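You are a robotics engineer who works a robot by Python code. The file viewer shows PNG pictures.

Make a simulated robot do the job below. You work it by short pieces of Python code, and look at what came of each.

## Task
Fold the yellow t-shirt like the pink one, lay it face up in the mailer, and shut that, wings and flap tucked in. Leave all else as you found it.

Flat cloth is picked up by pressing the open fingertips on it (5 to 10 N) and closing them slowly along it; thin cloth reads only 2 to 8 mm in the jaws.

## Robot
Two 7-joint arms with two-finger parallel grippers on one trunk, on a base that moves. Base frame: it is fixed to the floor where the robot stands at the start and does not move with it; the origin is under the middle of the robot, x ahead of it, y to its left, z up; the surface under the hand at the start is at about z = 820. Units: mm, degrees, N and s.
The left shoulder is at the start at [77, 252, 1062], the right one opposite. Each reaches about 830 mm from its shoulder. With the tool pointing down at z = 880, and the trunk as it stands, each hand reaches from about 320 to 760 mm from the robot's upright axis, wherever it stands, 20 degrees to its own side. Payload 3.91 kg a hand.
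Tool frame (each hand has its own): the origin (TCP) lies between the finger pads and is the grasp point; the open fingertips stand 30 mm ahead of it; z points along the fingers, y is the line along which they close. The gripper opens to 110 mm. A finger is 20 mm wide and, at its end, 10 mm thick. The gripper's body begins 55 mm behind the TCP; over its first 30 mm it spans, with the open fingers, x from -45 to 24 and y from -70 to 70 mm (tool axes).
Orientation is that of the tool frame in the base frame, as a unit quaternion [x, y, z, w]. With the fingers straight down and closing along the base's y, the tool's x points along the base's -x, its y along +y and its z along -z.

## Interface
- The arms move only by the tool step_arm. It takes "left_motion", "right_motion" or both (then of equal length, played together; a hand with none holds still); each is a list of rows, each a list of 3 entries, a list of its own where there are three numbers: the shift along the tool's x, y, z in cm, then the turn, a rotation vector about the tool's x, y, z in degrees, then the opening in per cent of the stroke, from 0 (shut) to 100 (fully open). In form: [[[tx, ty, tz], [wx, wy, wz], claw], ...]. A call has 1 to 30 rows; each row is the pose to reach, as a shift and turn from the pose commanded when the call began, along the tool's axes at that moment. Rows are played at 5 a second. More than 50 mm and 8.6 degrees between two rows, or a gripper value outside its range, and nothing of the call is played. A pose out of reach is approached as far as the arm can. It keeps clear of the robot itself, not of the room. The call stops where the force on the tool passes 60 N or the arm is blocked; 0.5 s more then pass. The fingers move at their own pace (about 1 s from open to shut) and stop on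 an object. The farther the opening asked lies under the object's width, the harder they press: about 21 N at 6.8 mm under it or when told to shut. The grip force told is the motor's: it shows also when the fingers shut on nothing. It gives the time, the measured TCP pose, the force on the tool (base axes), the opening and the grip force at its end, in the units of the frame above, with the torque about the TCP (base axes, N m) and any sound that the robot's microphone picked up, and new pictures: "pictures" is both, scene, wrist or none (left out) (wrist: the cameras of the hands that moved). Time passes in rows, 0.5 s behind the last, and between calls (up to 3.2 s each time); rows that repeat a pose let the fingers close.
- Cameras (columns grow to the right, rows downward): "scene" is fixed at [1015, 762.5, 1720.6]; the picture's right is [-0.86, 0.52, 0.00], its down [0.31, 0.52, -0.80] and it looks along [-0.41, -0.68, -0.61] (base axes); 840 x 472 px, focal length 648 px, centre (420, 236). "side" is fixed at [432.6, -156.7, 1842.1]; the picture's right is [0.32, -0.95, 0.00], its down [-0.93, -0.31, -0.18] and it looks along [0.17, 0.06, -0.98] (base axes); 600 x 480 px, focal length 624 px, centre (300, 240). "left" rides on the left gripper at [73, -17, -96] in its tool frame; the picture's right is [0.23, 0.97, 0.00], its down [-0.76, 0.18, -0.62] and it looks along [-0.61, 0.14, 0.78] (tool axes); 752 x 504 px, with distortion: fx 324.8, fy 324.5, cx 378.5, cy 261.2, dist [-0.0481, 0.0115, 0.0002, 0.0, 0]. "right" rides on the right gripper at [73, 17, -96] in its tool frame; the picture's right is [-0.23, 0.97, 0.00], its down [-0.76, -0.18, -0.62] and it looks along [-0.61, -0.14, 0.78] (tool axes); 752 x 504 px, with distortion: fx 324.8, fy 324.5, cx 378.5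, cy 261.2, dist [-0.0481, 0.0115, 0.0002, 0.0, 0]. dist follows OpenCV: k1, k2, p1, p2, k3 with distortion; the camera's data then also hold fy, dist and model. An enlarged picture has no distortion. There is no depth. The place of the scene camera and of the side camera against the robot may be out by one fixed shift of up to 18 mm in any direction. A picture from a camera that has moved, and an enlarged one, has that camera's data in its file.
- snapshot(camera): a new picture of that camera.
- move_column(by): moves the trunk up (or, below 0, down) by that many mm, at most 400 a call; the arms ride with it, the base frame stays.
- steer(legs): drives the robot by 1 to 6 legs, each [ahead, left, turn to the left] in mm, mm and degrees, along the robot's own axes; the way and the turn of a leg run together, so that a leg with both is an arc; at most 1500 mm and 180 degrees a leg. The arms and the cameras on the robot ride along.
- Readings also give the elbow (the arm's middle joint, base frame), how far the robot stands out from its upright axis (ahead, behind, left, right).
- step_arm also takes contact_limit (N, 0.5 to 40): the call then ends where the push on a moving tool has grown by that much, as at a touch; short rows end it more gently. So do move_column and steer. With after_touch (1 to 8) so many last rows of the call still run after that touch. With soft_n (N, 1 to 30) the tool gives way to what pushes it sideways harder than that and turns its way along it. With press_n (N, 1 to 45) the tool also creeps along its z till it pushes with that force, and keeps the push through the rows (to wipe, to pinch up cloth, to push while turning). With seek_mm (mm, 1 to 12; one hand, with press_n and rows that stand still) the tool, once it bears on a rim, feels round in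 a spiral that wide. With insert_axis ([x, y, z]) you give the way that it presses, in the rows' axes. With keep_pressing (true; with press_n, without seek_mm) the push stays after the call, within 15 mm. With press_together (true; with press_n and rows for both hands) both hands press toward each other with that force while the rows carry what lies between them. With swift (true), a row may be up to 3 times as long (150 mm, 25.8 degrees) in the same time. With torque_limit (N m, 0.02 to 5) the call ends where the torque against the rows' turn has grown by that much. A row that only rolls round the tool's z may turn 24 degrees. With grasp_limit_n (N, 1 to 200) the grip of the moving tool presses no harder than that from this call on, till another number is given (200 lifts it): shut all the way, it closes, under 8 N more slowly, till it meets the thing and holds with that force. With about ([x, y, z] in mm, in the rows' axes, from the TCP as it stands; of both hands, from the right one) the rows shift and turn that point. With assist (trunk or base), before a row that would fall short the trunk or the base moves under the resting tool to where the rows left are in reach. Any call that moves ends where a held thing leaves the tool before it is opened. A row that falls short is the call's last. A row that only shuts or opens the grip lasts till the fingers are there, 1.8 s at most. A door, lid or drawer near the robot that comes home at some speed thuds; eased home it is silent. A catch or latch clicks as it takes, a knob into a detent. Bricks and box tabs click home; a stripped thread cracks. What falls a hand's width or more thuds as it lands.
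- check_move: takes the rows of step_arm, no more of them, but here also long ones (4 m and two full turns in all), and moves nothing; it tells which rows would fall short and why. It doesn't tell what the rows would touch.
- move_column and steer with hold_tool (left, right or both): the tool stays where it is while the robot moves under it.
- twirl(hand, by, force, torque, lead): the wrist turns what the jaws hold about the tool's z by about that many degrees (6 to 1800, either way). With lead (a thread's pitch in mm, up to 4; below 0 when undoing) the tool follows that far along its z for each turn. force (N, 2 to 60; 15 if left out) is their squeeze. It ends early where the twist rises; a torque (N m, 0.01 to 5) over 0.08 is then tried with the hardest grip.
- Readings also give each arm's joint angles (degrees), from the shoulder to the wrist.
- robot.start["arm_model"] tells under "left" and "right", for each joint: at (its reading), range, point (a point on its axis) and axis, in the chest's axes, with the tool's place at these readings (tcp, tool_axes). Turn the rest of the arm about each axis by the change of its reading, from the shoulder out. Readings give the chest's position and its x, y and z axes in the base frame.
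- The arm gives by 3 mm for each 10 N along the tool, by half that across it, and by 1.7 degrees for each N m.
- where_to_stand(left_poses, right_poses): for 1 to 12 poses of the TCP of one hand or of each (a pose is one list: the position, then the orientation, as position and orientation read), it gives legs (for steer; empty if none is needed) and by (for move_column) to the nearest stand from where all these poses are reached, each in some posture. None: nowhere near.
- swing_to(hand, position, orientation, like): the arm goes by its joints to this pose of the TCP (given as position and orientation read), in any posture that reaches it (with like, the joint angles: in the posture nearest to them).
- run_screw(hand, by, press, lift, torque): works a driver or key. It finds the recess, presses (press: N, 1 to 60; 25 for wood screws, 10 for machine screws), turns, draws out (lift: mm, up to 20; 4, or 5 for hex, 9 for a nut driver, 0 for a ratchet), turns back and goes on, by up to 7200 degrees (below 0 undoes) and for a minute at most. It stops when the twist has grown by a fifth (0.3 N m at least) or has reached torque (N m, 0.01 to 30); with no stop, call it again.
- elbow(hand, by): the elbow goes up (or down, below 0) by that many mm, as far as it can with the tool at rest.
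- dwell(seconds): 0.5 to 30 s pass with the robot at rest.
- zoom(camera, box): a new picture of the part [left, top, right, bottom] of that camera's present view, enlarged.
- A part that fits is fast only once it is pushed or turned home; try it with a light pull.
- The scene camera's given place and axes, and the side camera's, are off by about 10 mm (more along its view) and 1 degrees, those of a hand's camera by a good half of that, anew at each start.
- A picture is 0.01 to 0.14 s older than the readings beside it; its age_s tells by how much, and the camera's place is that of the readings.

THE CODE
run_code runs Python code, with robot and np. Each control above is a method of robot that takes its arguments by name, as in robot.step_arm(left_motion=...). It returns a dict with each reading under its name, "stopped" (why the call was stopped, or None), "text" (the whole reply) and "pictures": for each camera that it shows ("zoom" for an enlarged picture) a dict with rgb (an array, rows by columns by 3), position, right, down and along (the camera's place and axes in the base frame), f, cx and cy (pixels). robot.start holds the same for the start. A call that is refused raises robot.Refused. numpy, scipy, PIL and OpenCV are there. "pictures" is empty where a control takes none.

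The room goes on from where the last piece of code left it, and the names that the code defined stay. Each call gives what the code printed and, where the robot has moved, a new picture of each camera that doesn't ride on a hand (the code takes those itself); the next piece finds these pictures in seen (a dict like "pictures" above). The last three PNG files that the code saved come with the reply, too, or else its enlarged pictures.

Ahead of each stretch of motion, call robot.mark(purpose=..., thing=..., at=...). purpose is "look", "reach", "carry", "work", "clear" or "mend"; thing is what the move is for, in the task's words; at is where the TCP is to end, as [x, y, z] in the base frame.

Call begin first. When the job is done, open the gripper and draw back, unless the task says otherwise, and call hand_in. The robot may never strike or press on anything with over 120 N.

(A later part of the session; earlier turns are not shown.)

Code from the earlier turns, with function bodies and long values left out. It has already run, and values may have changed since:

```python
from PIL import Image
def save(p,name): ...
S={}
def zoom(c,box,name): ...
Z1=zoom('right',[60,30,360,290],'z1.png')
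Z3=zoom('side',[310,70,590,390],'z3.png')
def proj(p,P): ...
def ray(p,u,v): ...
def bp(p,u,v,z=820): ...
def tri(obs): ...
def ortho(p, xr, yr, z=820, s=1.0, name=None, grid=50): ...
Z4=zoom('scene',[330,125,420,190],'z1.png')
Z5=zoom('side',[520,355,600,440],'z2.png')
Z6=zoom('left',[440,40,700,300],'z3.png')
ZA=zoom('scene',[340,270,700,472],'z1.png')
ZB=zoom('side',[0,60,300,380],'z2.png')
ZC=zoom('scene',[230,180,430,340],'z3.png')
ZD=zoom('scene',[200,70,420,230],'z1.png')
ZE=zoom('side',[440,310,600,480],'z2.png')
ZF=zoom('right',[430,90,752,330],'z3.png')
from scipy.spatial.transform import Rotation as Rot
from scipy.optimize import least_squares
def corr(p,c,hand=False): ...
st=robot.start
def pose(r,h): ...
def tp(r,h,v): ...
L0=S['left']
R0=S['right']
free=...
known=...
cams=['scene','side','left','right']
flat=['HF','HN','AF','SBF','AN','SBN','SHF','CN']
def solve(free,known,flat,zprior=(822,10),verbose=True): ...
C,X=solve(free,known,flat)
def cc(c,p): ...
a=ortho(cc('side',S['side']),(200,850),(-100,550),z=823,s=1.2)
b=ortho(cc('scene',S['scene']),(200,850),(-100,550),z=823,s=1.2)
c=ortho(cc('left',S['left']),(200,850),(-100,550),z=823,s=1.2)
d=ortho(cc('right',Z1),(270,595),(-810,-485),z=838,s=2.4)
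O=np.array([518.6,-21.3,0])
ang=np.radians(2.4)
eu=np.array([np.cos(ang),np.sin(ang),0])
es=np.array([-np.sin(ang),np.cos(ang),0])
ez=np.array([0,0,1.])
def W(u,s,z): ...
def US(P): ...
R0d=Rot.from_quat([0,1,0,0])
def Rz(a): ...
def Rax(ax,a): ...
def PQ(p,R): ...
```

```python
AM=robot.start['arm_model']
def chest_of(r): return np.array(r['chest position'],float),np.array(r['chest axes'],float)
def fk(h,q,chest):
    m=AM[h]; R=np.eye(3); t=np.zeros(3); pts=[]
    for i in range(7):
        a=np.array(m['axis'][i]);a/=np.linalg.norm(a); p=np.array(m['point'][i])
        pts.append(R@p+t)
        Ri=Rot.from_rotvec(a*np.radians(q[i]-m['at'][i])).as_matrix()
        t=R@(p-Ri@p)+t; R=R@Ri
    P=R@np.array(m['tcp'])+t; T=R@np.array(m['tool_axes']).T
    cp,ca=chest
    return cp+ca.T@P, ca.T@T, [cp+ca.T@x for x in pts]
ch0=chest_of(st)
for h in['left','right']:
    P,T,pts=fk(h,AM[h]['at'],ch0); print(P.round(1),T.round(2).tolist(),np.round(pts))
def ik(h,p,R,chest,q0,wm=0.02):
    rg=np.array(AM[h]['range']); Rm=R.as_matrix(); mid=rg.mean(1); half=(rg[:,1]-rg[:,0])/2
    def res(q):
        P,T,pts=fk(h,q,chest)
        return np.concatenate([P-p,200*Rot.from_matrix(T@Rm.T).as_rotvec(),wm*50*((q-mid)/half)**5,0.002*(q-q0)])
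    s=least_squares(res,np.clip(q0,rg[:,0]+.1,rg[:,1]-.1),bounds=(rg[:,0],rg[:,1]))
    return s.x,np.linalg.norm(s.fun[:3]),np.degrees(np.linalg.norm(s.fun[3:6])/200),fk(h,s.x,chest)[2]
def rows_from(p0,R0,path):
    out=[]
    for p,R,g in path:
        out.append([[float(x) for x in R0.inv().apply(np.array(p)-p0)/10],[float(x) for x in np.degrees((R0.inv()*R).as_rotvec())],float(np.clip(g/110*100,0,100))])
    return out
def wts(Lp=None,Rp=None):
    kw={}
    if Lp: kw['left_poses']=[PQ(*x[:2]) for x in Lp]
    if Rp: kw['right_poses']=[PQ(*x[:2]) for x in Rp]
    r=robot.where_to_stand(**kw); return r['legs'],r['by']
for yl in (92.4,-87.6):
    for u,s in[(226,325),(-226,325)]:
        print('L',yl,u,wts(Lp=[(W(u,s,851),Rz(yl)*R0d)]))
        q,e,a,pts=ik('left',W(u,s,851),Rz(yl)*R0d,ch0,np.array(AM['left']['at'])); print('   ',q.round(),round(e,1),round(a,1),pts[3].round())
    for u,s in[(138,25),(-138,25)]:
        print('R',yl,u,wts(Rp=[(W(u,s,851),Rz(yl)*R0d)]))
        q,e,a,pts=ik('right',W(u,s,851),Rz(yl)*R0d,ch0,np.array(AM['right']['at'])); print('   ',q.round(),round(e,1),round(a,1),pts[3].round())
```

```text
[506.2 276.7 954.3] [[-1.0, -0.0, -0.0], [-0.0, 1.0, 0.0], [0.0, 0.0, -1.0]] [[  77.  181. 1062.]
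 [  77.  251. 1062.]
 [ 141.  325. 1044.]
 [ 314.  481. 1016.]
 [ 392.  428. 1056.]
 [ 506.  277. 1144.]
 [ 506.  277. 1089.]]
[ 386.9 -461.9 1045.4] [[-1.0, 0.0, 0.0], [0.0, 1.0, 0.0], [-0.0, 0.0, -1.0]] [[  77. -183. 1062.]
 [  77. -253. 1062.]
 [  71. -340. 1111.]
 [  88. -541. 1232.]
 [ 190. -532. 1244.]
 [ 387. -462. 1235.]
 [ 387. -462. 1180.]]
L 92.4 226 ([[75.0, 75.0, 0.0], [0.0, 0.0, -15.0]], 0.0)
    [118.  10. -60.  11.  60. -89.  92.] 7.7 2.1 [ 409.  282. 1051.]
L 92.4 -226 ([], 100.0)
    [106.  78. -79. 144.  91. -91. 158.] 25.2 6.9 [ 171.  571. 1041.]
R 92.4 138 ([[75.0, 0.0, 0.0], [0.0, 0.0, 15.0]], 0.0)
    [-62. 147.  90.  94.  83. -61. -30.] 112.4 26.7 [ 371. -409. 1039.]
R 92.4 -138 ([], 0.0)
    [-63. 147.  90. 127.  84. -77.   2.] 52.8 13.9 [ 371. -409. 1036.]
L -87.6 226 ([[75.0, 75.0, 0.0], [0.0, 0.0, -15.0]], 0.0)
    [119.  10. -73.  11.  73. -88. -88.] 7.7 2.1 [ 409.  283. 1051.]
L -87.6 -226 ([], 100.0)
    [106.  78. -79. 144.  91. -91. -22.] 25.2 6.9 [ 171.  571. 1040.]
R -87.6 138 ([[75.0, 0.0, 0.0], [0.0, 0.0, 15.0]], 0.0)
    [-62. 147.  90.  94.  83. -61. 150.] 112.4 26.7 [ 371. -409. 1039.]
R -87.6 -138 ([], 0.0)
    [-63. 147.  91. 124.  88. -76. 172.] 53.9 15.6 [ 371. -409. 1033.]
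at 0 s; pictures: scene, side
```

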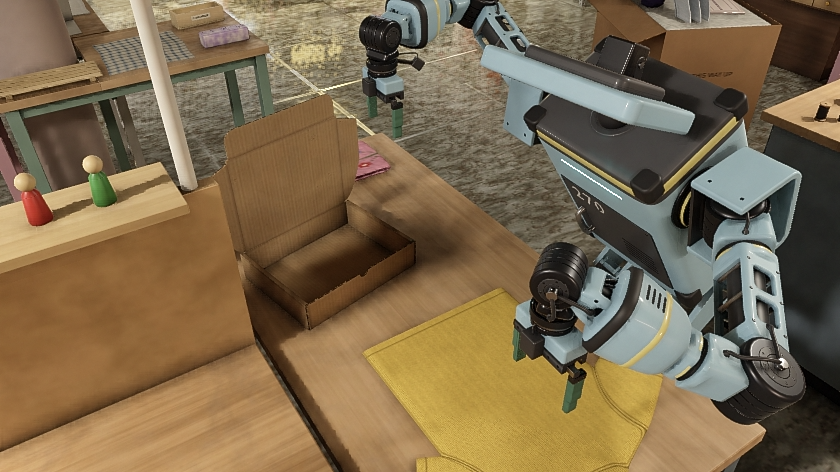

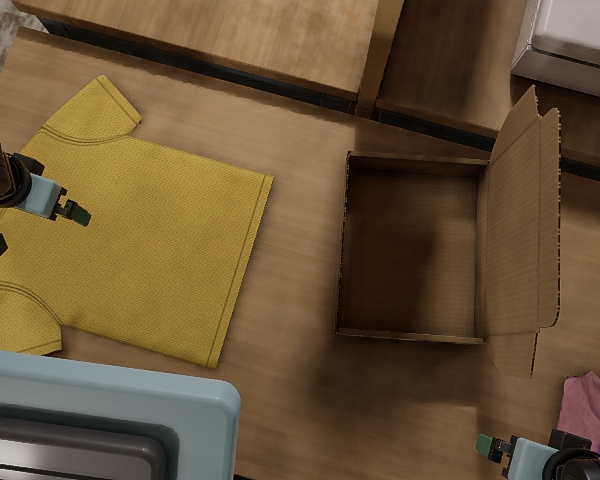

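```python
def show(r):
    for h in('left','right'):
        print(h,np.round(r[h+'_position'],1),np.round(r[h+'_orientation'],3),'F',r[h+'_force'],'T',r[h+'_torque'],'w',r[h+'_width'],'g',r[h+'_gripper_force'],'q',np.round(r[h+'_joint angles']),'el',np.round(r[h+'_elbow']))
    print('t',r['time_s'],'stopped',r['stopped'],'base',r['robot x, y, heading'],'chest',r['chest position'],r['chest axes'][0],'trunk',r['trunk travel left (down, up)'],'out',r['stands out'])
    known_=('time_s','left_','right_','trunk travel','robot x','stands out','chest ')
    ex=[l for l in r['text'].split('\n') if not l.startswith(known_)]
    if ex: print('  |',' / '.join(ex))
robot.mark(purpose='reach',thing='yellow t-shirt, near sleeve and hem',at=[279,294,853])
r=robot.move_column(by=100,hold_tool='both'); show(r); last=r
```

```text
left [506.  278.5 954.1] [-0.001  1.     0.    -0.001] F [-0.1, 0.2, 0.0] T [-0.02, 0.0, -0.03] w 110.3 g 0.1 q [  92.   48.  -63.  102.   77. -102.   48.] el [ 283.  484. 1086.]
right [ 387.  -460.5 1046. ] [0. 1. 0. 0.] F [-0.4, -0.2, -0.1] T [-0.02, -0.05, 0.0] w 110.0 g 0.0 q [ 19. 115.   1. 114. 112. -75.  23.] el [ 102. -554. 1303.]
t 2.1 stopped None base [0.5, 1.4, -0.2] chest [38.5, -0.4, 1171.3] [0.9125, 0.0, -0.409] trunk [-425.0, 89.0] out [559.0, 280.0, 561.0, 629.0]
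at 2 s; pictures: scene, side
```

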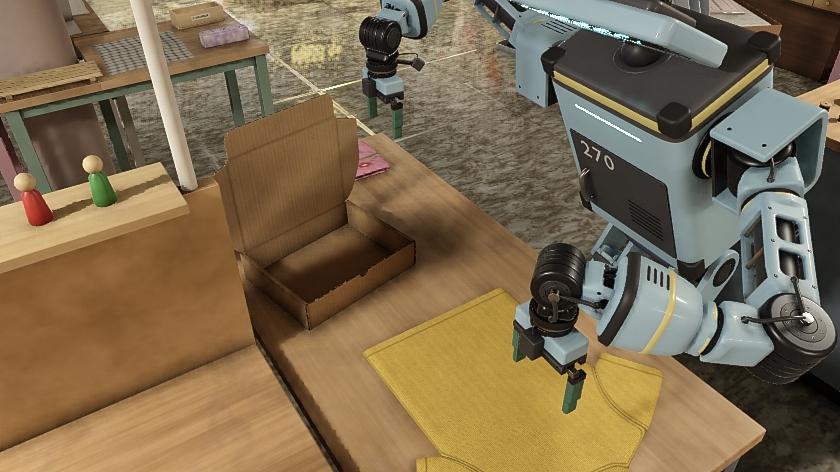

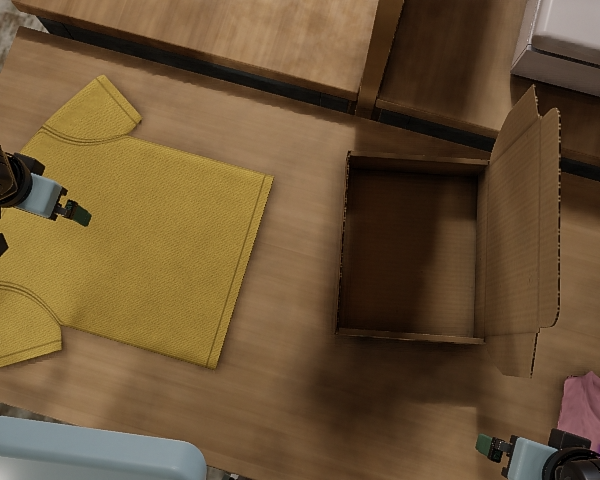

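```python
from scipy.spatial.transform import Slerp
from scipy.interpolate import PchipInterpolator
ZA2=zoom('scene',[560,330,700,440],'z1.png')
ortho(cc('scene',ZA2),(220,420),(180,440),z=823,s=3,name='o1.png',grid=20)
def smooth(t): return t*t*(3-2*t)
def spline(keys,n,ease=True,ts=None):
    # keys: list of (p,R,g) with the present pose first; returns n poses
    P=np.array([k[0] for k in keys],float); G=np.array([k[2] for k in keys],float)
    Rs=Rot.concatenate([k[1] for k in keys])
    if ts is None:
        d=[max(np.linalg.norm(P[i+1]-P[i])/45,np.degrees((Rs[i].inv()*Rs[i+1]).magnitude())/8,1e-3) for i in range(len(P)-1)]
        ts=np.concatenate([[0],np.cumsum(d)])
    ts=np.array(ts,float)/ts[-1]
    t=np.arange(1,n+1)/n
    if ease: t=0.5*t+0.5*smooth(t)
    t=np.clip(t,0,1)
    f=PchipInterpolator(ts,P); sl=Slerp(ts,Rs)
    return [(f(x),sl([x])[0],float(np.interp(x,ts,G))) for x in t]
CMD={h:(*pose(last,h),110.) for h in('left','right')}
def steps(h,path):
    pp=[CMD[h]]+list(path)
    return max(np.linalg.norm(b[0]-a[0]) for a,b in zip(pp,pp[1:])),max(np.degrees((a[1].inv()*b[1]).magnitude()) for a,b in zip(pp,pp[1:]))
def mk(L,R):
    kw={}
    if L is not None: kw['left_motion']=rows_from(CMD['left'][0],CMD['left'][1],L)
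    if R is not None: kw['right_motion']=rows_from(CMD['right'][0],CMD['right'][1],R)
    return kw
def chk(L=None,R=None):
    r=robot.check_move(**mk(L,R)); print('CHK',r['text']); return r
LOG=[]
def go(L=None,R=None,sync=False,**kw):
    global last
    r=robot.step_arm(**mk(L,R),**kw); last=r; show(r); LOG.append(r)
    for h,pth in(('left',L),('right',R)):
        if pth is None: continue
        p,Rm=pose(r,h); e=np.linalg.norm(p-pth[-1][0]); a=np.degrees((Rm.inv()*pth[-1][1]).magnitude())
        print('  err',h,(p-pth[-1][0]).round(1),round(a,1))
        if sync or r['stopped'] or e>4 or a>2: CMD[h]=(p,Rm,pth[-1][2])
        else: CMD[h]=pth[-1]
    return r
def T(tip,R,g): return (np.array(tip,float)-R.apply([0,0,30.]),R,g)
RL=Rz(-87.6)*R0d; RR=Rz(92.4)*R0d
ZT=821.
def fold_path(u0,u1,s0,s1,R,tilt,n,H,z0,z1,g=0):
    out=[]
    for i in range(1,n+1):
        t=i/n; t=0.5*t+0.5*smooth(t); a=np.pi*t
        w=0.65*(1-np.cos(a))/2+0.35*t
        z=z0+(z1-z0)*t+H*np.sin(a)
        out.append(T(W(u0+(u1-u0)*w,s0+(s1-s0)*w,z),Rax(es,tilt*smooth(t))*R,g))
    return out
Lk=[CMD['left'],T(W(-226,326,880),RL,40)]
Rk=[CMD['right'],(np.array([355,-300,1020.]),Rz(25)*R0d,80),T(W(-145,24,880),RR,30)]
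Lp=spline(Lk,17); Rp=spline(Rk,17)
print(steps('left',Lp),steps('right',Rp))
Lf=fold_path(-206,29,326,326,RL,28,12,105,ZT+1,ZT+13); Rf=fold_path(-130,-47,24,24,RR,28,12,38,ZT+1,ZT+13)
print(Lf[-1][1].apply([0,0,1]))
chk(Lp+[T(W(-226,326,ZT),RL,40)]+Lf,Rp+[T(W(-145,24,ZT),RR,30)]+Rf)
```

```text
(np.float64(17.023850606959243), np.float64(6.445143306470131)) (np.float64(35.06565961542227), np.float64(7.11711498095783))
[-0.46905976 -0.01965943 -0.88294759]
CHK left hand would fall short: row 15, 16, 17, 18 (row 15: joint 4 at its end (1 is at the shoulder); short by 6.0 mm and 2.0 degrees; another posture of the arm reaches the last pose; with assist the robot looks for a place from which the rows are in reach)
right hand would fall short: row 13, 14, 15, 16, 17, 18, 19, 20, 21, 22, 23, 24, 25, 26, 27, 28, 29, 30 (row 13: joint 1, 2 at its end (1 is at the shoulder); short by 29.0 mm and 6.0 degrees; another posture of the arm reaches the last pose; with assist the robot looks for a place from which the rows are in reach)
at 2 s; pictures: scene, side, z1.png, o1.png
```

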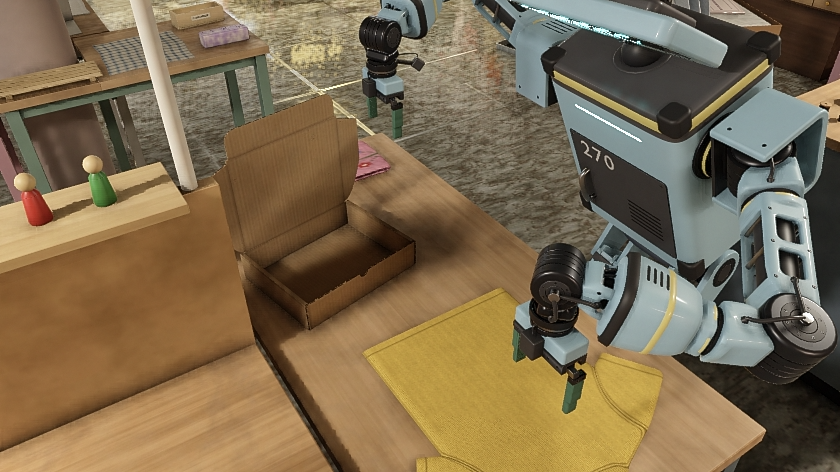

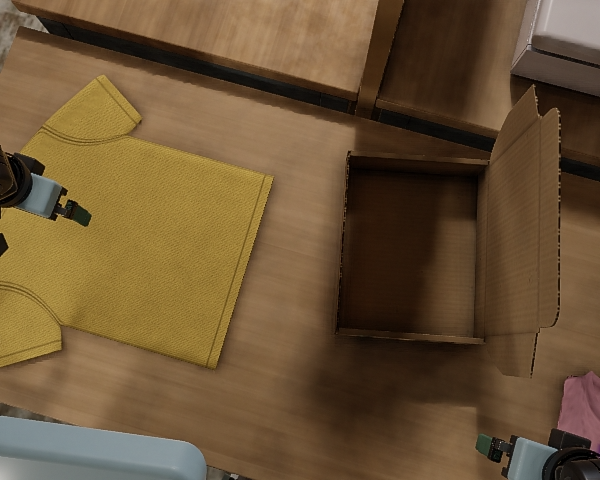

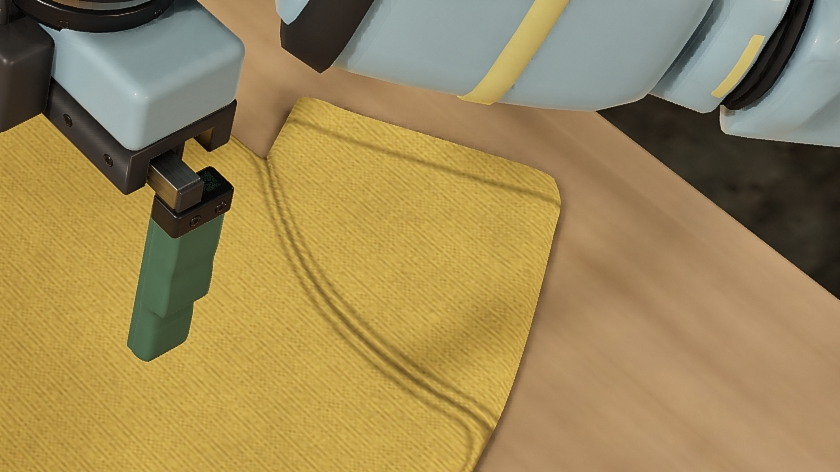

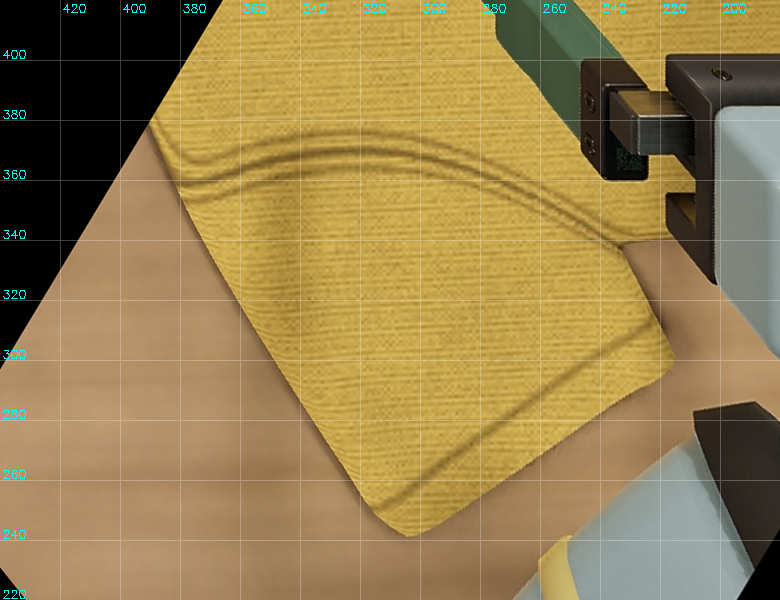

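```python
ZI=zoom('scene',[680,380,840,472],'z1.png')
ZJ=zoom('side',[0,380,300,480],'z2.png')
sc=cc('scene',S['scene'])
print('counter',bp(sc,763,113,900),bp(sc,763,113,800),'table corner',bp(sc,765,428,821))
ch=chest_of(last)
qR=np.array(last['right_joint angles']); qL=np.array(last['left_joint angles'])
tgt=T(W(-145,24,880),RR,30)
for seed in([-90,-48,60,100,-77,100,-48],[90,50,60,110,77,-100,0],[60,50,60,110,77,-100,0],[30,80,60,110,90,-80,0],[90,50,-60,110,77,-100,0],[-20,110,60,120,90,-70,0]):
    q,e,a,pts=ik('right',tgt[0],tgt[1],ch,np.array(seed,float)); print(seed,q.round(),round(e,1),round(a,1),pts[3].round())
```

```text
counter [-662.31695356 -175.57084611  900.        ] [-864.97241693 -288.42173572  800.        ] table corner [185.62487217 478.61449287 821.        ]
[-90, -48, 60, 100, -77, 100, -48] [  78.   11.  -65.  112. -120.  115.  172.] 4.7 2.0 [ 331. -288.  976.]
[90, 50, 60, 110, 77, -100, 0] [112.  15. -99. 112.  85. -81.   6.] 0.0 0.0 [ 386. -308. 1148.]
[60, 50, 60, 110, 77, -100, 0] [112.  15. -99. 112.  84. -82.   6.] 0.0 0.0 [ 386. -308. 1147.]
[30, 80, 60, 110, 90, -80, 0] [-66. 147.  79. 125.  82. -67.   1.] 56.6 14.1 [ 352. -409. 1157.]
[90, 50, -60, 110, 77, -100, 0] [ 114.   14. -101.  112.   85.  -80.    6.] 0.0 0.0 [ 386. -307. 1155.]
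[-20, 110, 60, 120, 90, -70, 0] [-66. 147.  79. 125.  82. -67.   1.] 56.6 14.1 [ 352. -409. 1157.]
at 2 s; pictures: z1.png, z2.png
```

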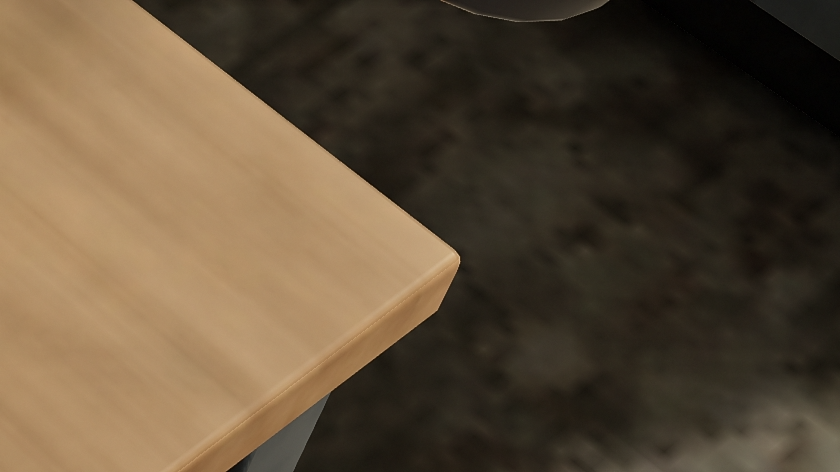

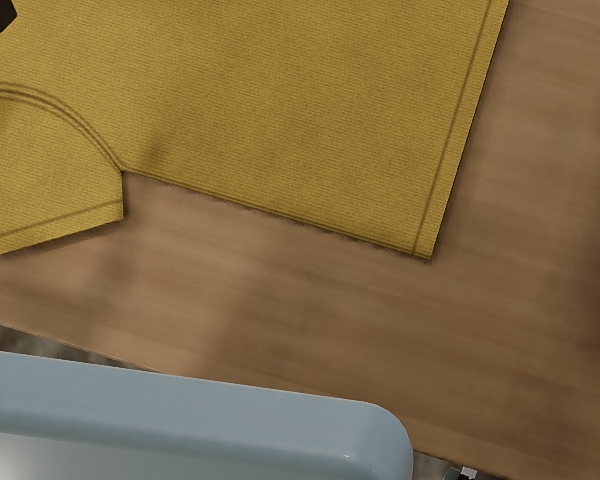

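```python
def simswing(h,q0,q1,ch,n=10):
    for t in np.linspace(0,1,n+1):
        P,Tm,pts=fk(h,q0+(q1-q0)*t,ch); print(round(t,1),'tcp',P.round(),'z',Tm[:,2].round(2),'y',Tm[:,1].round(2),'wrist',pts[5].round(),'el',pts[3].round())
def ik_el(h,p,R,chest,q0,elz):
    rg=np.array(AM[h]['range']); Rm=R.as_matrix()
    def res(q):
        P,T_,pts=fk(h,q,chest)
        return np.concatenate([P-p,200*Rot.from_matrix(T_@Rm.T).as_rotvec(),[0.05*(pts[3][2]-elz)]])
    s=least_squares(res,np.clip(q0,rg[:,0]+.1,rg[:,1]-.1),bounds=(rg[:,0],rg[:,1]))
    return s.x,np.linalg.norm(s.fun[:6])
tgt=T(W(-145,24,900),RR,30)
for elz in(1060,1110):
    q1,e=ik_el('right',tgt[0],tgt[1],ch,np.array([112,15,-99,112,85,-81,6.]),elz); print(q1.round(),e)
    simswing('right',qR,q1,ch)
```

```text
[  95.   14.  -79.  113.   75. -103.    3.] 1.656210007063247e-13
0.0 tcp [ 387. -461. 1044.] z [-0.  0. -1.] y [-0.  1.  0.] wrist [ 387. -461. 1234.] el [ 100. -553. 1303.]
0.1 tcp [ 372. -469. 1008.] z [-0.02  0.1  -0.99] y [0.   0.99 0.1 ] wrist [ 375. -488. 1197.] el [  83. -574. 1248.]
0.2 tcp [ 366. -455.  967.] z [-0.04  0.2  -0.98] y [-0.04  0.98  0.2 ] wrist [ 374. -493. 1153.] el [  82. -585. 1190.]
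0.3 tcp [ 369. -421.  930.] z [-0.08  0.29 -0.95] y [-0.12  0.95  0.3 ] wrist [ 384. -476. 1111.] el [  95. -583. 1133.]
0.4 tcp [ 378. -370.  902.] z [-0.12  0.35 -0.93] y [-0.24  0.9   0.37] wrist [ 401. -437. 1078.] el [ 123. -570. 1082.]
0.5 tcp [ 389. -308.  886.] z [-0.17  0.38 -0.91] y [-0.4   0.82  0.42] wrist [ 422. -380. 1058.] el [ 162. -546. 1042.]
0.6 tcp [ 398. -240.  881.] z [-0.21  0.37 -0.91] y [-0.57  0.71  0.42] wrist [ 439. -310. 1053.] el [ 208. -512. 1016.]
0.7 tcp [ 402. -172.  887.] z [-0.23  0.31 -0.92] y [-0.73  0.56  0.38] wrist [ 446. -231. 1062.] el [ 257. -469. 1005.]
0.8 tcp [ 398. -108.  900.] z [-0.21  0.23 -0.95] y [-0.88  0.39  0.29] wrist [ 438. -150. 1080.] el [ 303. -419. 1011.]
0.9 tcp [388. -51. 915.] z [-0.14  0.12 -0.98] y [-0.97  0.18  0.16] wrist [ 413.  -73. 1102.] el [ 342. -364. 1030.]
1.0 tcp [373.  -3. 930.] z [-0. -0. -1.] y [-1.   -0.04 -0.  ] wrist [ 373.   -3. 1120.] el [ 370. -306. 1060.]
[105.  15. -88. 113.  81. -93.   5.] 1.4098925392181821e-13
0.0 tcp [ 387. -461. 1044.] z [-0.  0. -1.] y [-0.  1.  0.] wrist [ 387. -461. 1234.] el [ 100. -553. 1303.]
0.1 tcp [ 374. -468. 1009.] z [-0.    0.12 -0.99] y [0.01 0.99 0.11] wrist [ 374. -490. 1197.] el [  82. -574. 1249.]
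0.2 tcp [ 371. -451.  969.] z [-0.01  0.23 -0.97] y [-0.02  0.97  0.23] wrist [ 373. -495. 1154.] el [  80. -585. 1191.]
0.3 tcp [ 377. -412.  934.] z [-0.04  0.33 -0.94] y [-0.1   0.94  0.33] wrist [ 384. -475. 1113.] el [  96. -583. 1135.]
0.4 tcp [ 388. -357.  909.] z [-0.08  0.41 -0.91] y [-0.23  0.88  0.41] wrist [ 404. -434. 1082.] el [ 127. -570. 1087.]
0.5 tcp [ 400. -291.  897.] z [-0.14  0.44 -0.89] y [-0.39  0.8   0.46] wrist [ 426. -375. 1065.] el [ 170. -546. 1051.]
0.6 tcp [ 407. -220.  896.] z [-0.19  0.43 -0.88] y [-0.56  0.69  0.46] wrist [ 443. -302. 1064.] el [ 220. -513. 1032.]
0.7 tcp [ 407. -151.  903.] z [-0.22  0.37 -0.9 ] y [-0.73  0.55  0.4 ] wrist [ 448. -222. 1075.] el [ 271. -471. 1029.]
0.8 tcp [399. -90. 914.] z [-0.2   0.27 -0.94] y [-0.88  0.38  0.3 ] wrist [ 438. -142. 1092.] el [ 318. -422. 1043.]
0.9 tcp [386. -40. 924.] z [-0.13  0.14 -0.98] y [-0.97  0.18  0.16] wrist [ 412.  -67. 1110.] el [ 356. -368. 1071.]
1.0 tcp [373.  -3. 930.] z [-0. -0. -1.] y [-1.   -0.04 -0.  ] wrist [ 373.   -3. 1120.] el [ 381. -312. 1110.]
at 2 s; pictures: none, as the robot has not moved
```

```python
for p,yaw,elz in(([350,-70,985],70,1130),([340,-100,1000],60,1150),([355,-30,960],85,1150)):
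    q1,e=ik_el('right',np.array(p,float),Rz(yaw)*R0d,ch,np.array([112,15,-99,112,85,-81,6.]),elz); print(p,q1.round(),e)
    simswing('right',qR,q1,ch,n=8)
```

```text
[350, -70, 985] [107.  27. -81. 126.  88. -99.  29.] 3.411867510717587e-13
0.0 tcp [ 387. -461. 1044.] z [-0.  0. -1.] y [-0.  1.  0.] wrist [ 387. -461. 1234.] el [ 100. -553. 1303.]
0.1 tcp [ 368. -459. 1009.] z [-0.01  0.13 -0.99] y [0.04 0.99 0.13] wrist [ 370. -484. 1198.] el [  79. -576. 1243.]
0.2 tcp [ 363. -427.  974.] z [-0.03  0.26 -0.97] y [0.   0.97 0.26] wrist [ 369. -476. 1158.] el [  81. -585. 1179.]
0.4 tcp [ 369. -372.  949.] z [-0.07  0.36 -0.93] y [-0.1   0.93  0.36] wrist [ 383. -440. 1126.] el [ 108. -580. 1122.]
0.5 tcp [ 379. -304.  940.] z [-0.12  0.4  -0.91] y [-0.26  0.87  0.42] wrist [ 402. -380. 1112.] el [ 154. -561. 1079.]
0.6 tcp [ 383. -231.  945.] z [-0.17  0.39 -0.91] y [-0.45  0.79  0.42] wrist [ 415. -305. 1117.] el [ 212. -529. 1057.]
0.8 tcp [ 378. -164.  959.] z [-0.18  0.3  -0.93] y [-0.65  0.68  0.35] wrist [ 413. -222. 1136.] el [ 273. -486. 1060.]
0.9 tcp [ 366. -109.  974.] z [-0.13  0.17 -0.98] y [-0.82  0.53  0.2 ] wrist [ 391. -141. 1159.] el [ 327. -434. 1086.]
1.0 tcp [350. -70. 985.] z [-0.  0. -1.] y [-0.94  0.34 -0.  ] wrist [ 350.  -70. 1175.] el [ 366. -375. 1130.]
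[340, -100, 1000] [111.  32. -81. 131.  92. -97.  38.] 3.1509534072914027e-13
0.0 tcp [ 387. -461. 1044.] z [-0.  0. -1.] y [-0.  1.  0.] wrist [ 387. -461. 1234.] el [ 100. -553. 1303.]
0.1 tcp [ 367. -457. 1014.] z [-0.01  0.13 -0.99] y [0.05 0.99 0.13] wrist [ 368. -481. 1202.] el [  78. -575. 1247.]
0.2 tcp [ 361. -425.  983.] z [-0.03  0.25 -0.97] y [0.03 0.97 0.25] wrist [ 365. -473. 1167.] el [  79. -585. 1188.]
0.4 tcp [ 365. -372.  963.] z [-0.06  0.35 -0.93] y [-0.06  0.93  0.35] wrist [ 376. -438. 1141.] el [ 103. -582. 1134.]
0.5 tcp [ 371. -307.  957.] z [-0.11  0.4  -0.91] y [-0.19  0.89  0.41] wrist [ 391. -383. 1130.] el [ 146. -567. 1094.]
0.6 tcp [ 373. -240.  963.] z [-0.15  0.38 -0.91] y [-0.37  0.83  0.41] wrist [ 402. -313. 1136.] el [ 202. -540. 1074.]
0.8 tcp [ 367. -180.  976.] z [-0.16  0.31 -0.94] y [-0.56  0.75  0.34] wrist [ 398. -238. 1154.] el [ 261. -503. 1078.]
0.9 tcp [ 354. -131.  990.] z [-0.12  0.17 -0.98] y [-0.74  0.64  0.2 ] wrist [ 377. -164. 1175.] el [ 314. -458. 1105.]
1.0 tcp [ 340. -100. 1000.] z [-0.  0. -1.] y [-0.87  0.5  -0.  ] wrist [ 340. -100. 1190.] el [ 353. -406. 1150.]
[355, -30, 960] [112.  20. -90. 120.  88. -90.  15.] 3.4322894806674233e-13
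0.0 tcp [ 387. -461. 1044.] z [-0.  0. -1.] y [-0.  1.  0.] wrist [ 387. -461. 1234.] el [ 100. -553. 1303.]
0.1 tcp [ 371. -461. 1004.] z [ 0.    0.15 -0.99] y [0.02 0.99 0.15] wrist [ 371. -489. 1192.] el [  78. -577. 1238.]
0.2 tcp [ 371. -425.  963.] z [-0.01  0.3  -0.96] y [-0.04  0.95  0.3 ] wrist [ 373. -481. 1145.] el [  84. -585. 1169.]
0.4 tcp [ 383. -362.  935.] z [-0.05  0.41 -0.91] y [-0.17  0.9   0.41] wrist [ 392. -439. 1108.] el [ 116. -577. 1109.]
0.5 tcp [ 395. -282.  926.] z [-0.11  0.46 -0.88] y [-0.35  0.81  0.47] wrist [ 416. -370. 1093.] el [ 169. -552. 1067.]
0.6 tcp [ 399. -198.  931.] z [-0.17  0.44 -0.88] y [-0.57  0.68  0.46] wrist [ 432. -283. 1098.] el [ 232. -513. 1050.]
0.8 tcp [ 390. -123.  945.] z [-0.2   0.35 -0.92] y [-0.77  0.52  0.36] wrist [ 427. -190. 1119.] el [ 296. -463. 1061.]
0.9 tcp [372. -65. 956.] z [-0.15  0.19 -0.97] y [-0.93  0.32  0.2 ] wrist [ 400. -102. 1140.] el [ 348. -403. 1097.]
1.0 tcp [355. -30. 960.] z [-0.  0. -1.] y [-1.    0.09 -0.  ] wrist [ 355.  -30. 1150.] el [ 380. -338. 1150.]
at 2 s; pictures: none, as the robot has not moved
```

```python
p=np.array([340,-100,1000.]);Rm=Rz(60)*R0d
q1,e=ik_el('right',p,Rm,ch,np.array([112,15,-99,112,85,-81,6.]),1150)
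robot.mark(purpose='reach',thing='yellow t-shirt, near hem corner',at=[float(x) for x in W(-145,24,851)])
r=robot.swing_to(hand='right',position=p.tolist(),orientation=Rm.as_quat().tolist(),like=q1.tolist()); show(r); last=r
CMD['right']=(*pose(r,'right'),110.)
Lk=[CMD['left'],T(W(-221,328,850),RL,40)]
Rk=[CMD['right'],T(W(-145,24,850),RR,30)]
Lp=spline(Lk,14); Rp=spline(Rk,14)
print(steps('left',Lp),steps('right',Rp))
Lf=fold_path(-201,24,328,328,RL,28,12,100,ZT+1,ZT+13); Rf=fold_path(-130,-47,24,24,RR,28,12,38,ZT+1,ZT+13)
chk(Lp+[T(W(-221,328,ZT),RL,40)]+Lf,Rp+[T(W(-145,24,ZT),RR,30)]+Rf)
```

```text
left [506.6 277.2 955. ] [-0.001  1.     0.     0.   ] F [0.5, 0.0, 0.3] T [0.0, 0.02, 0.01] w 110.3 g 0.1 q [  92.   48.  -62.  102.   77. -103.   48.] el [ 286.  485. 1082.]
right [ 339.3 -100.2 1000.2] [-0.501  0.865  0.     0.001] F [-1.0, -0.4, 0.2] T [0.02, 0.01, 0.03] w 110.0 g 0.1 q [112.  33. -82. 131.  93. -96.  38.] el [ 351. -409. 1157.]
t 6.3 stopped None base [0.5, 1.4, -0.2] chest [39.6, -0.8, 1171.3] [0.912, 0.0, -0.4101] trunk [-425.0, 89.0] out [559.0, 280.0, 561.0, 471.0]
(np.float64(20.872249630107188), np.float64(7.79969930039636)) (np.float64(14.041870778406224), np.float64(2.867013040130835))
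CHK left hand would fall short: row 14 (row 14: joint 4 at its end (1 is at the shoulder); short by 9.0 mm and 3.0 degrees; another posture of the arm reaches the last pose; with assist the robot looks for a place from which the rows are in reach)
at 6 s; pictures: scene, side
```

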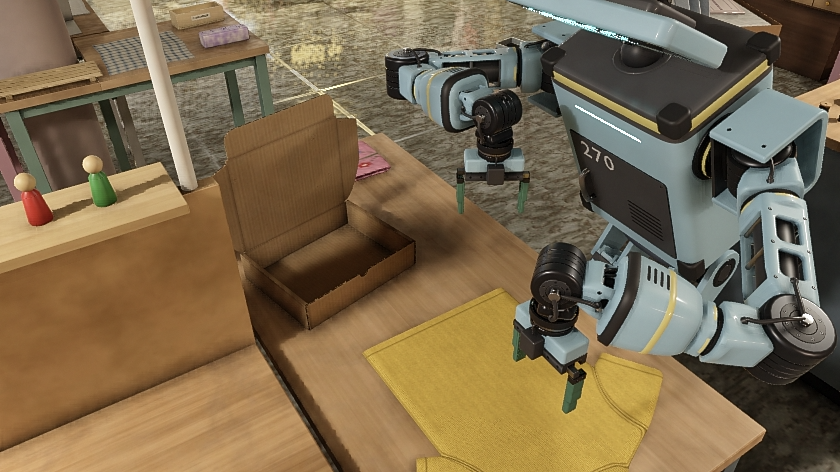

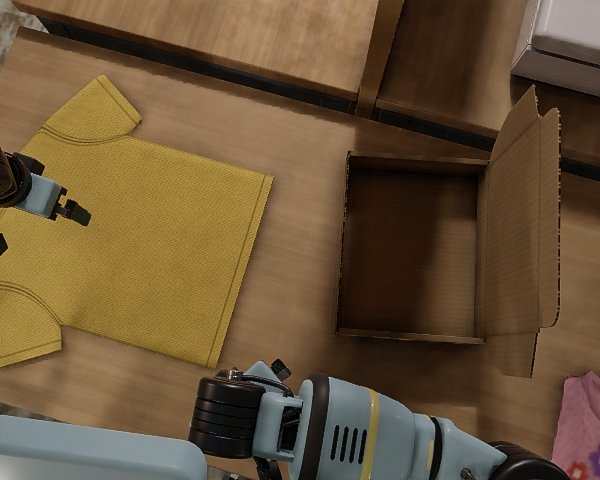

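```python
Lk=[CMD['left'],T(W(-205,328,846),RL,40)]
Rk=[CMD['right'],T(W(-145,24,846),RR,30)]
Lp=spline(Lk,15); Rp=spline(Rk,15)
c_=chk(Lp+[T(W(-221,328,ZT+7),RL,40),T(W(-221,328,ZT),RL,40)],Rp+[T(W(-145,24,ZT+7),RR,30),T(W(-145,24,ZT),RR,30)])
robot.mark(purpose='reach',thing='yellow t-shirt, near sleeve and hem corner',at=[float(x) for x in W(-221,328,851)])
r=go(Lp,Rp,pictures='wrist')
HL=r['pictures']['left'];HR=r['pictures']['right']
Image.fromarray(np.hstack([HL['rgb'],HR['rgb']])).save('h.png')
a=ortho(cc('left',HL),(220,420),(180,380),z=823,s=3.5,grid=20)
b=ortho(cc('right',HR),(280,480),(-90,110),z=823,s=3.5,grid=20)
Image.fromarray(np.hstack([a,b])).save('o1.png')
```

```text
CHK every row is in reach
left [299.  297.5 875.6] [ 0.691  0.723  0.002 -0.001] F [-0.3, 0.4, 0.2] T [-0.04, -0.01, 0.02] w 39.9 g 0.0 q [ 75.  74. -71. 142.  68. -86. -21.] el [ 153.  565. 1102.]
right [373.4  -3.2 876.4] [ 0.721 -0.693 -0.002  0.   ] F [-1.3, -0.1, -1.2] T [0.03, -0.01, -0.01] w 30.2 g 0.0 q [101.  15. -94. 110.  76. -87.   4.] el [ 376. -312. 1091.]
t 9.7 stopped None base [0.5, 1.4, -0.2] chest [37.4, -0.4, 1171.7] [0.9132, 0.0, -0.4075] trunk [-425.0, 89.0] out [451.0, 280.0, 632.0, 367.0]
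  | left joints allow a turn about the tool's z of: [150.0, -190.0] / right joints allow a turn about the tool's z of: [180.0, -170.0]
  err left [-1.  -0.3 -0.4] 0.3
  err right [0.7 0.2 0.4] 0.3
at 10 s; pictures: scene, side, h.png, o1.png
```

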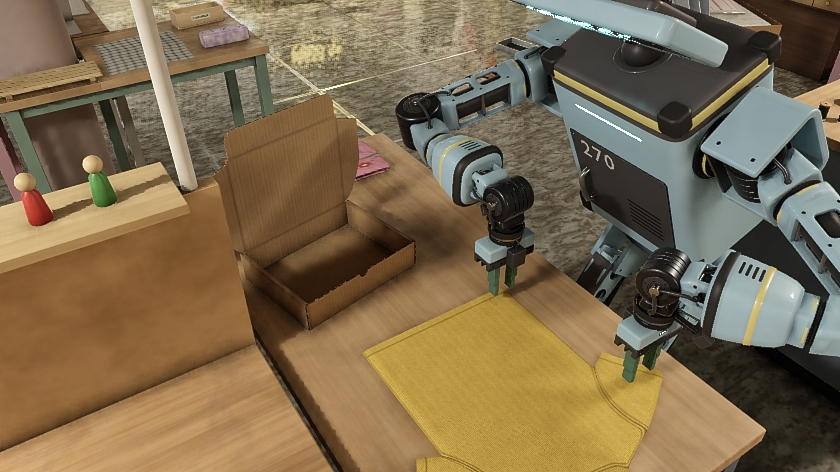

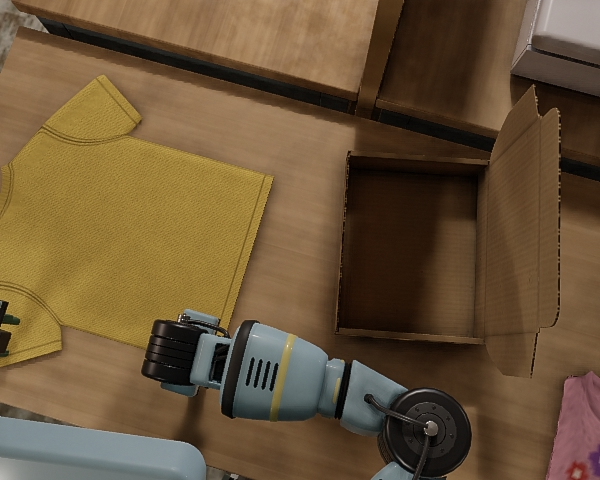

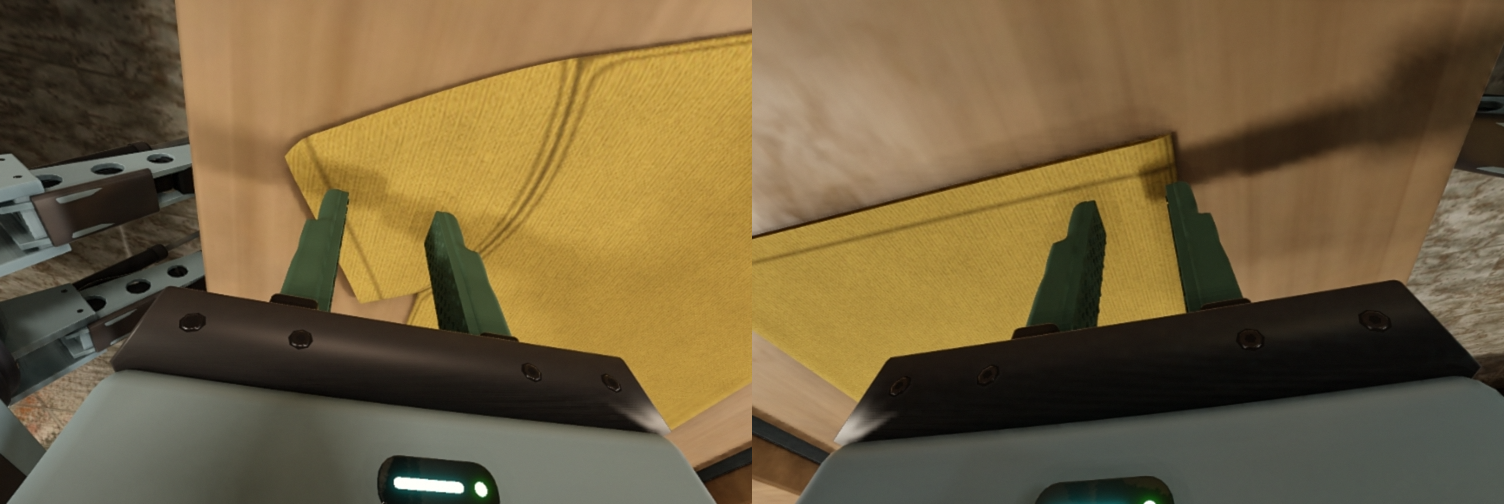

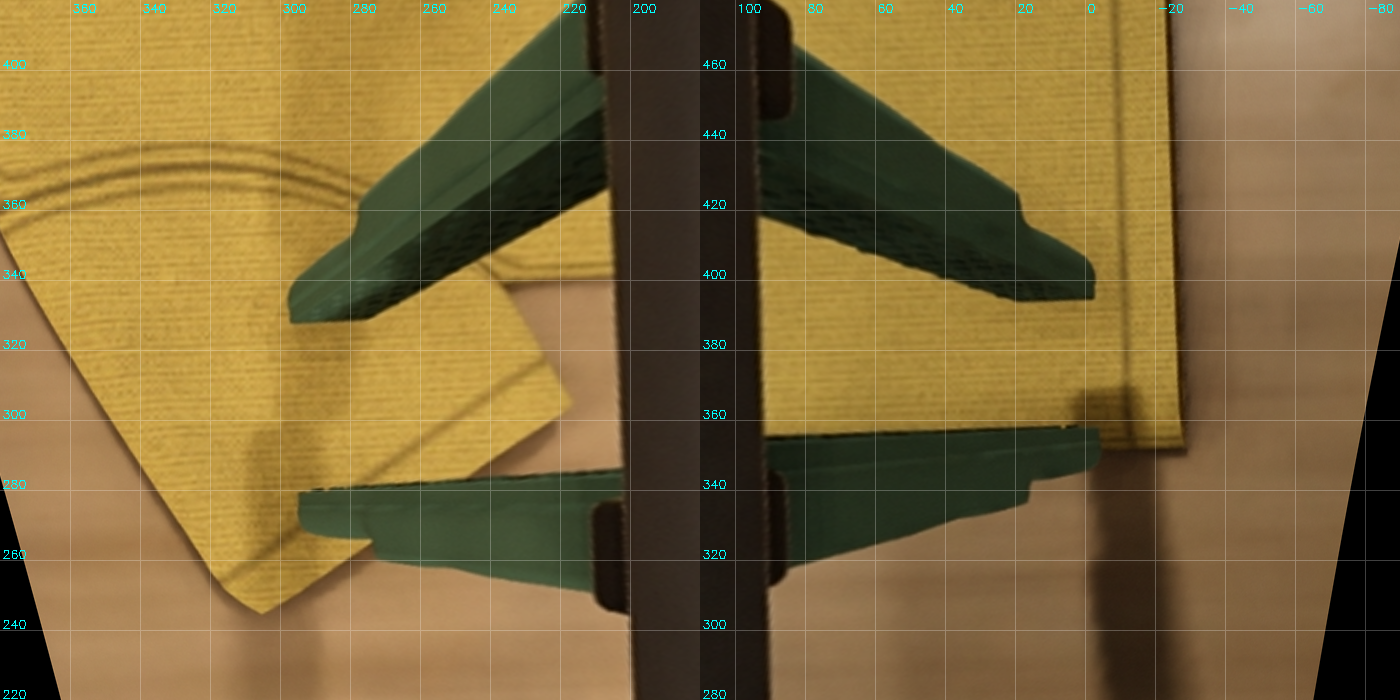

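```python
Lp=spline([CMD['left'],T(W(-221,328,ZT+7),RL,40)],3,ease=False)
Rp=spline([CMD['right'],T(W(-145,24,ZT+7),RR,30)],3,ease=False)
r=go(Lp,Rp)
robot.mark(purpose='work',thing='yellow t-shirt: pinch near sleeve and hem corner',at=[float(x) for x in W(-201,328,851)])
r=go([CMD['left']]*6,[CMD['right']]*6,press_n=7,sync=True)
```

```text
left [284.4 295.8 858.8] [ 0.691  0.723  0.002 -0.002] F [-0.7, 0.7, -0.7] T [0.03, 0.02, -0.04] w 39.9 g 0.1 q [ 71.  75. -73. 143.  64. -84. -19.] el [ 143.  569. 1097.]
right [374.4  -3.9 858.4] [ 0.721 -0.693 -0.002  0.   ] F [0.4, 0.5, 0.0] T [0.0, 0.03, 0.0] w 30.2 g 0.0 q [100.  15. -96. 109.  74. -86.   3.] el [ 375. -312. 1078.]
t 10.7 stopped None base [0.5, 1.4, -0.2] chest [37.4, -0.4, 1171.7] [0.9132, 0.0, -0.4075] trunk [-425.0, 89.0] out [450.0, 280.0, 633.0, 366.0]
  | left joints allow a turn about the tool's z of: [150.0, -190.0] / right joints allow a turn about the tool's z of: [180.0, -180.0]
  err left [ 0.3 -1.4  0.8] 0.4
  err right [ 1.7 -0.5  0.4] 0.3
left [284.  296.1 852. ] [ 0.691  0.723  0.002 -0.002] F [0.9, 1.3, 9.3] T [0.02, 0.11, 0.0] w 39.9 g 0.2 q [ 71.  75. -74. 143.  63. -84. -20.] el [ 144.  568. 1091.]
right [373.8  -3.6 851.8] [ 0.721 -0.693 -0.001 -0.002] F [0.0, -0.6, 8.0] T [-0.02, -0.11, -0.03] w 30.1 g 0.2 q [ 99.  15. -96. 109.  73. -85.   3.] el [ 376. -312. 1076.]
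t 12.0 stopped None base [0.5, 1.4, -0.2] chest [37.8, -0.2, 1172.8] [0.9135, 0.0001, -0.4068] trunk [-425.0, 89.0] out [449.0, 280.0, 632.0, 367.0]
  | left joints allow a turn about the tool's z of: [150.0, -190.0] / right joints allow a turn about the tool's z of: [180.0, -180.0]
  err left [-0.1 -1.1 -6. ] 0.4
  err right [ 1.1 -0.2 -6.2] 0.3
at 12 s; pictures: scene, side
```

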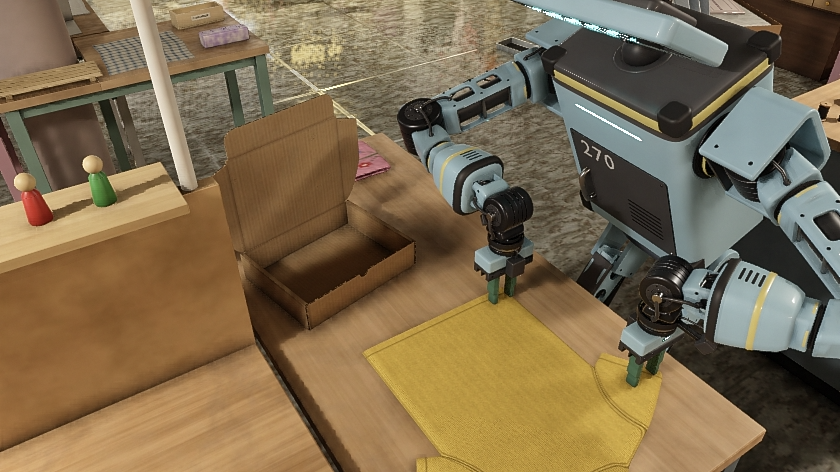

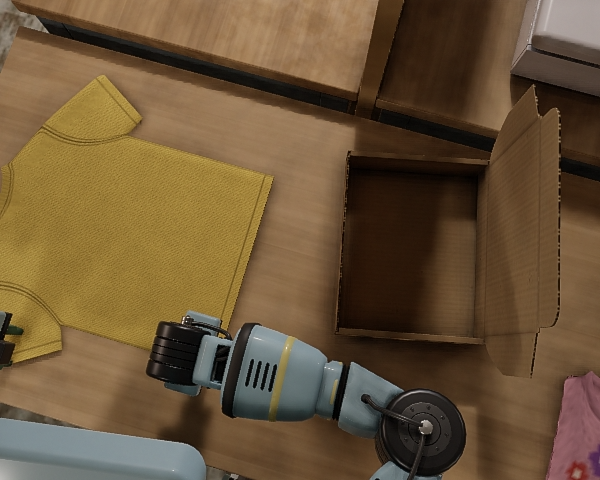

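```python
def sync(h,r=None,g=None):
    r=r or last; p,Rm=pose(r,h); F=np.array(r[h+'_force'],float); z=Rm.apply([0,0,1.])
    Fz=F@z; d=-0.3*Fz*z if abs(Fz)>2 else 0
    CMD[h]=(p+d,Rm,CMD[h][2] if g is None else g)
def pinch_rows(h,d,n=8,hold=3,keep=4):
    p,Rm,g=CMD[h]; out=[]
    for i in range(1,n+1):
        gi=g*(1-i/n); out.append((p+np.array(d)*(g-max(gi,keep))/2,Rm,gi))
    return out+[out[-1]]*hold
sync('left');sync('right')
r=go(pinch_rows('left',eu),pinch_rows('right',eu),press_n=7,sync=True,pictures='wrist')
sync('left');sync('right')
def hands(r,name='h.png'):
    ims=[r['pictures'][c]['rgb'] for c in('left','right') if c in r['pictures']]
    Image.fromarray(np.hstack(ims)).save(name)
hands(r)
```

```text
left [302.2 297.8 852.6] [0.693 0.721 0.001 0.   ] F [-2.0, -1.0, 6.7] T [-0.04, 0.11, -0.02] w 4.8 g 4.9 q [ 72.  74. -72. 140.  65. -84. -22.] el [ 152.  564. 1085.]
right [384.4  -2.3 851.9] [ 0.72  -0.694  0.002  0.001] F [-1.5, -0.2, 7.3] T [0.03, 0.0, -0.01] w 4.0 g 18.9 q [ 99.  15. -96. 106.  73. -85.   1.] el [ 375. -308. 1076.]
t 19.2 stopped None base [0.5, 1.4, -0.2] chest [37.5, -0.2, 1172.8] [0.9136, 0.0001, -0.4067] trunk [-425.0, 89.0] out [454.0, 280.0, 630.0, 363.0]
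  | left joints allow a turn about the tool's z of: [150.0, -200.0] / right joints allow a turn about the tool's z of: [190.0, -170.0]
  err left [0.2 0.9 3.4] 0.4
  err right [-2.4  0.7  2.5] 0.5
at 19 s; pictures: scene, side, h.png
```

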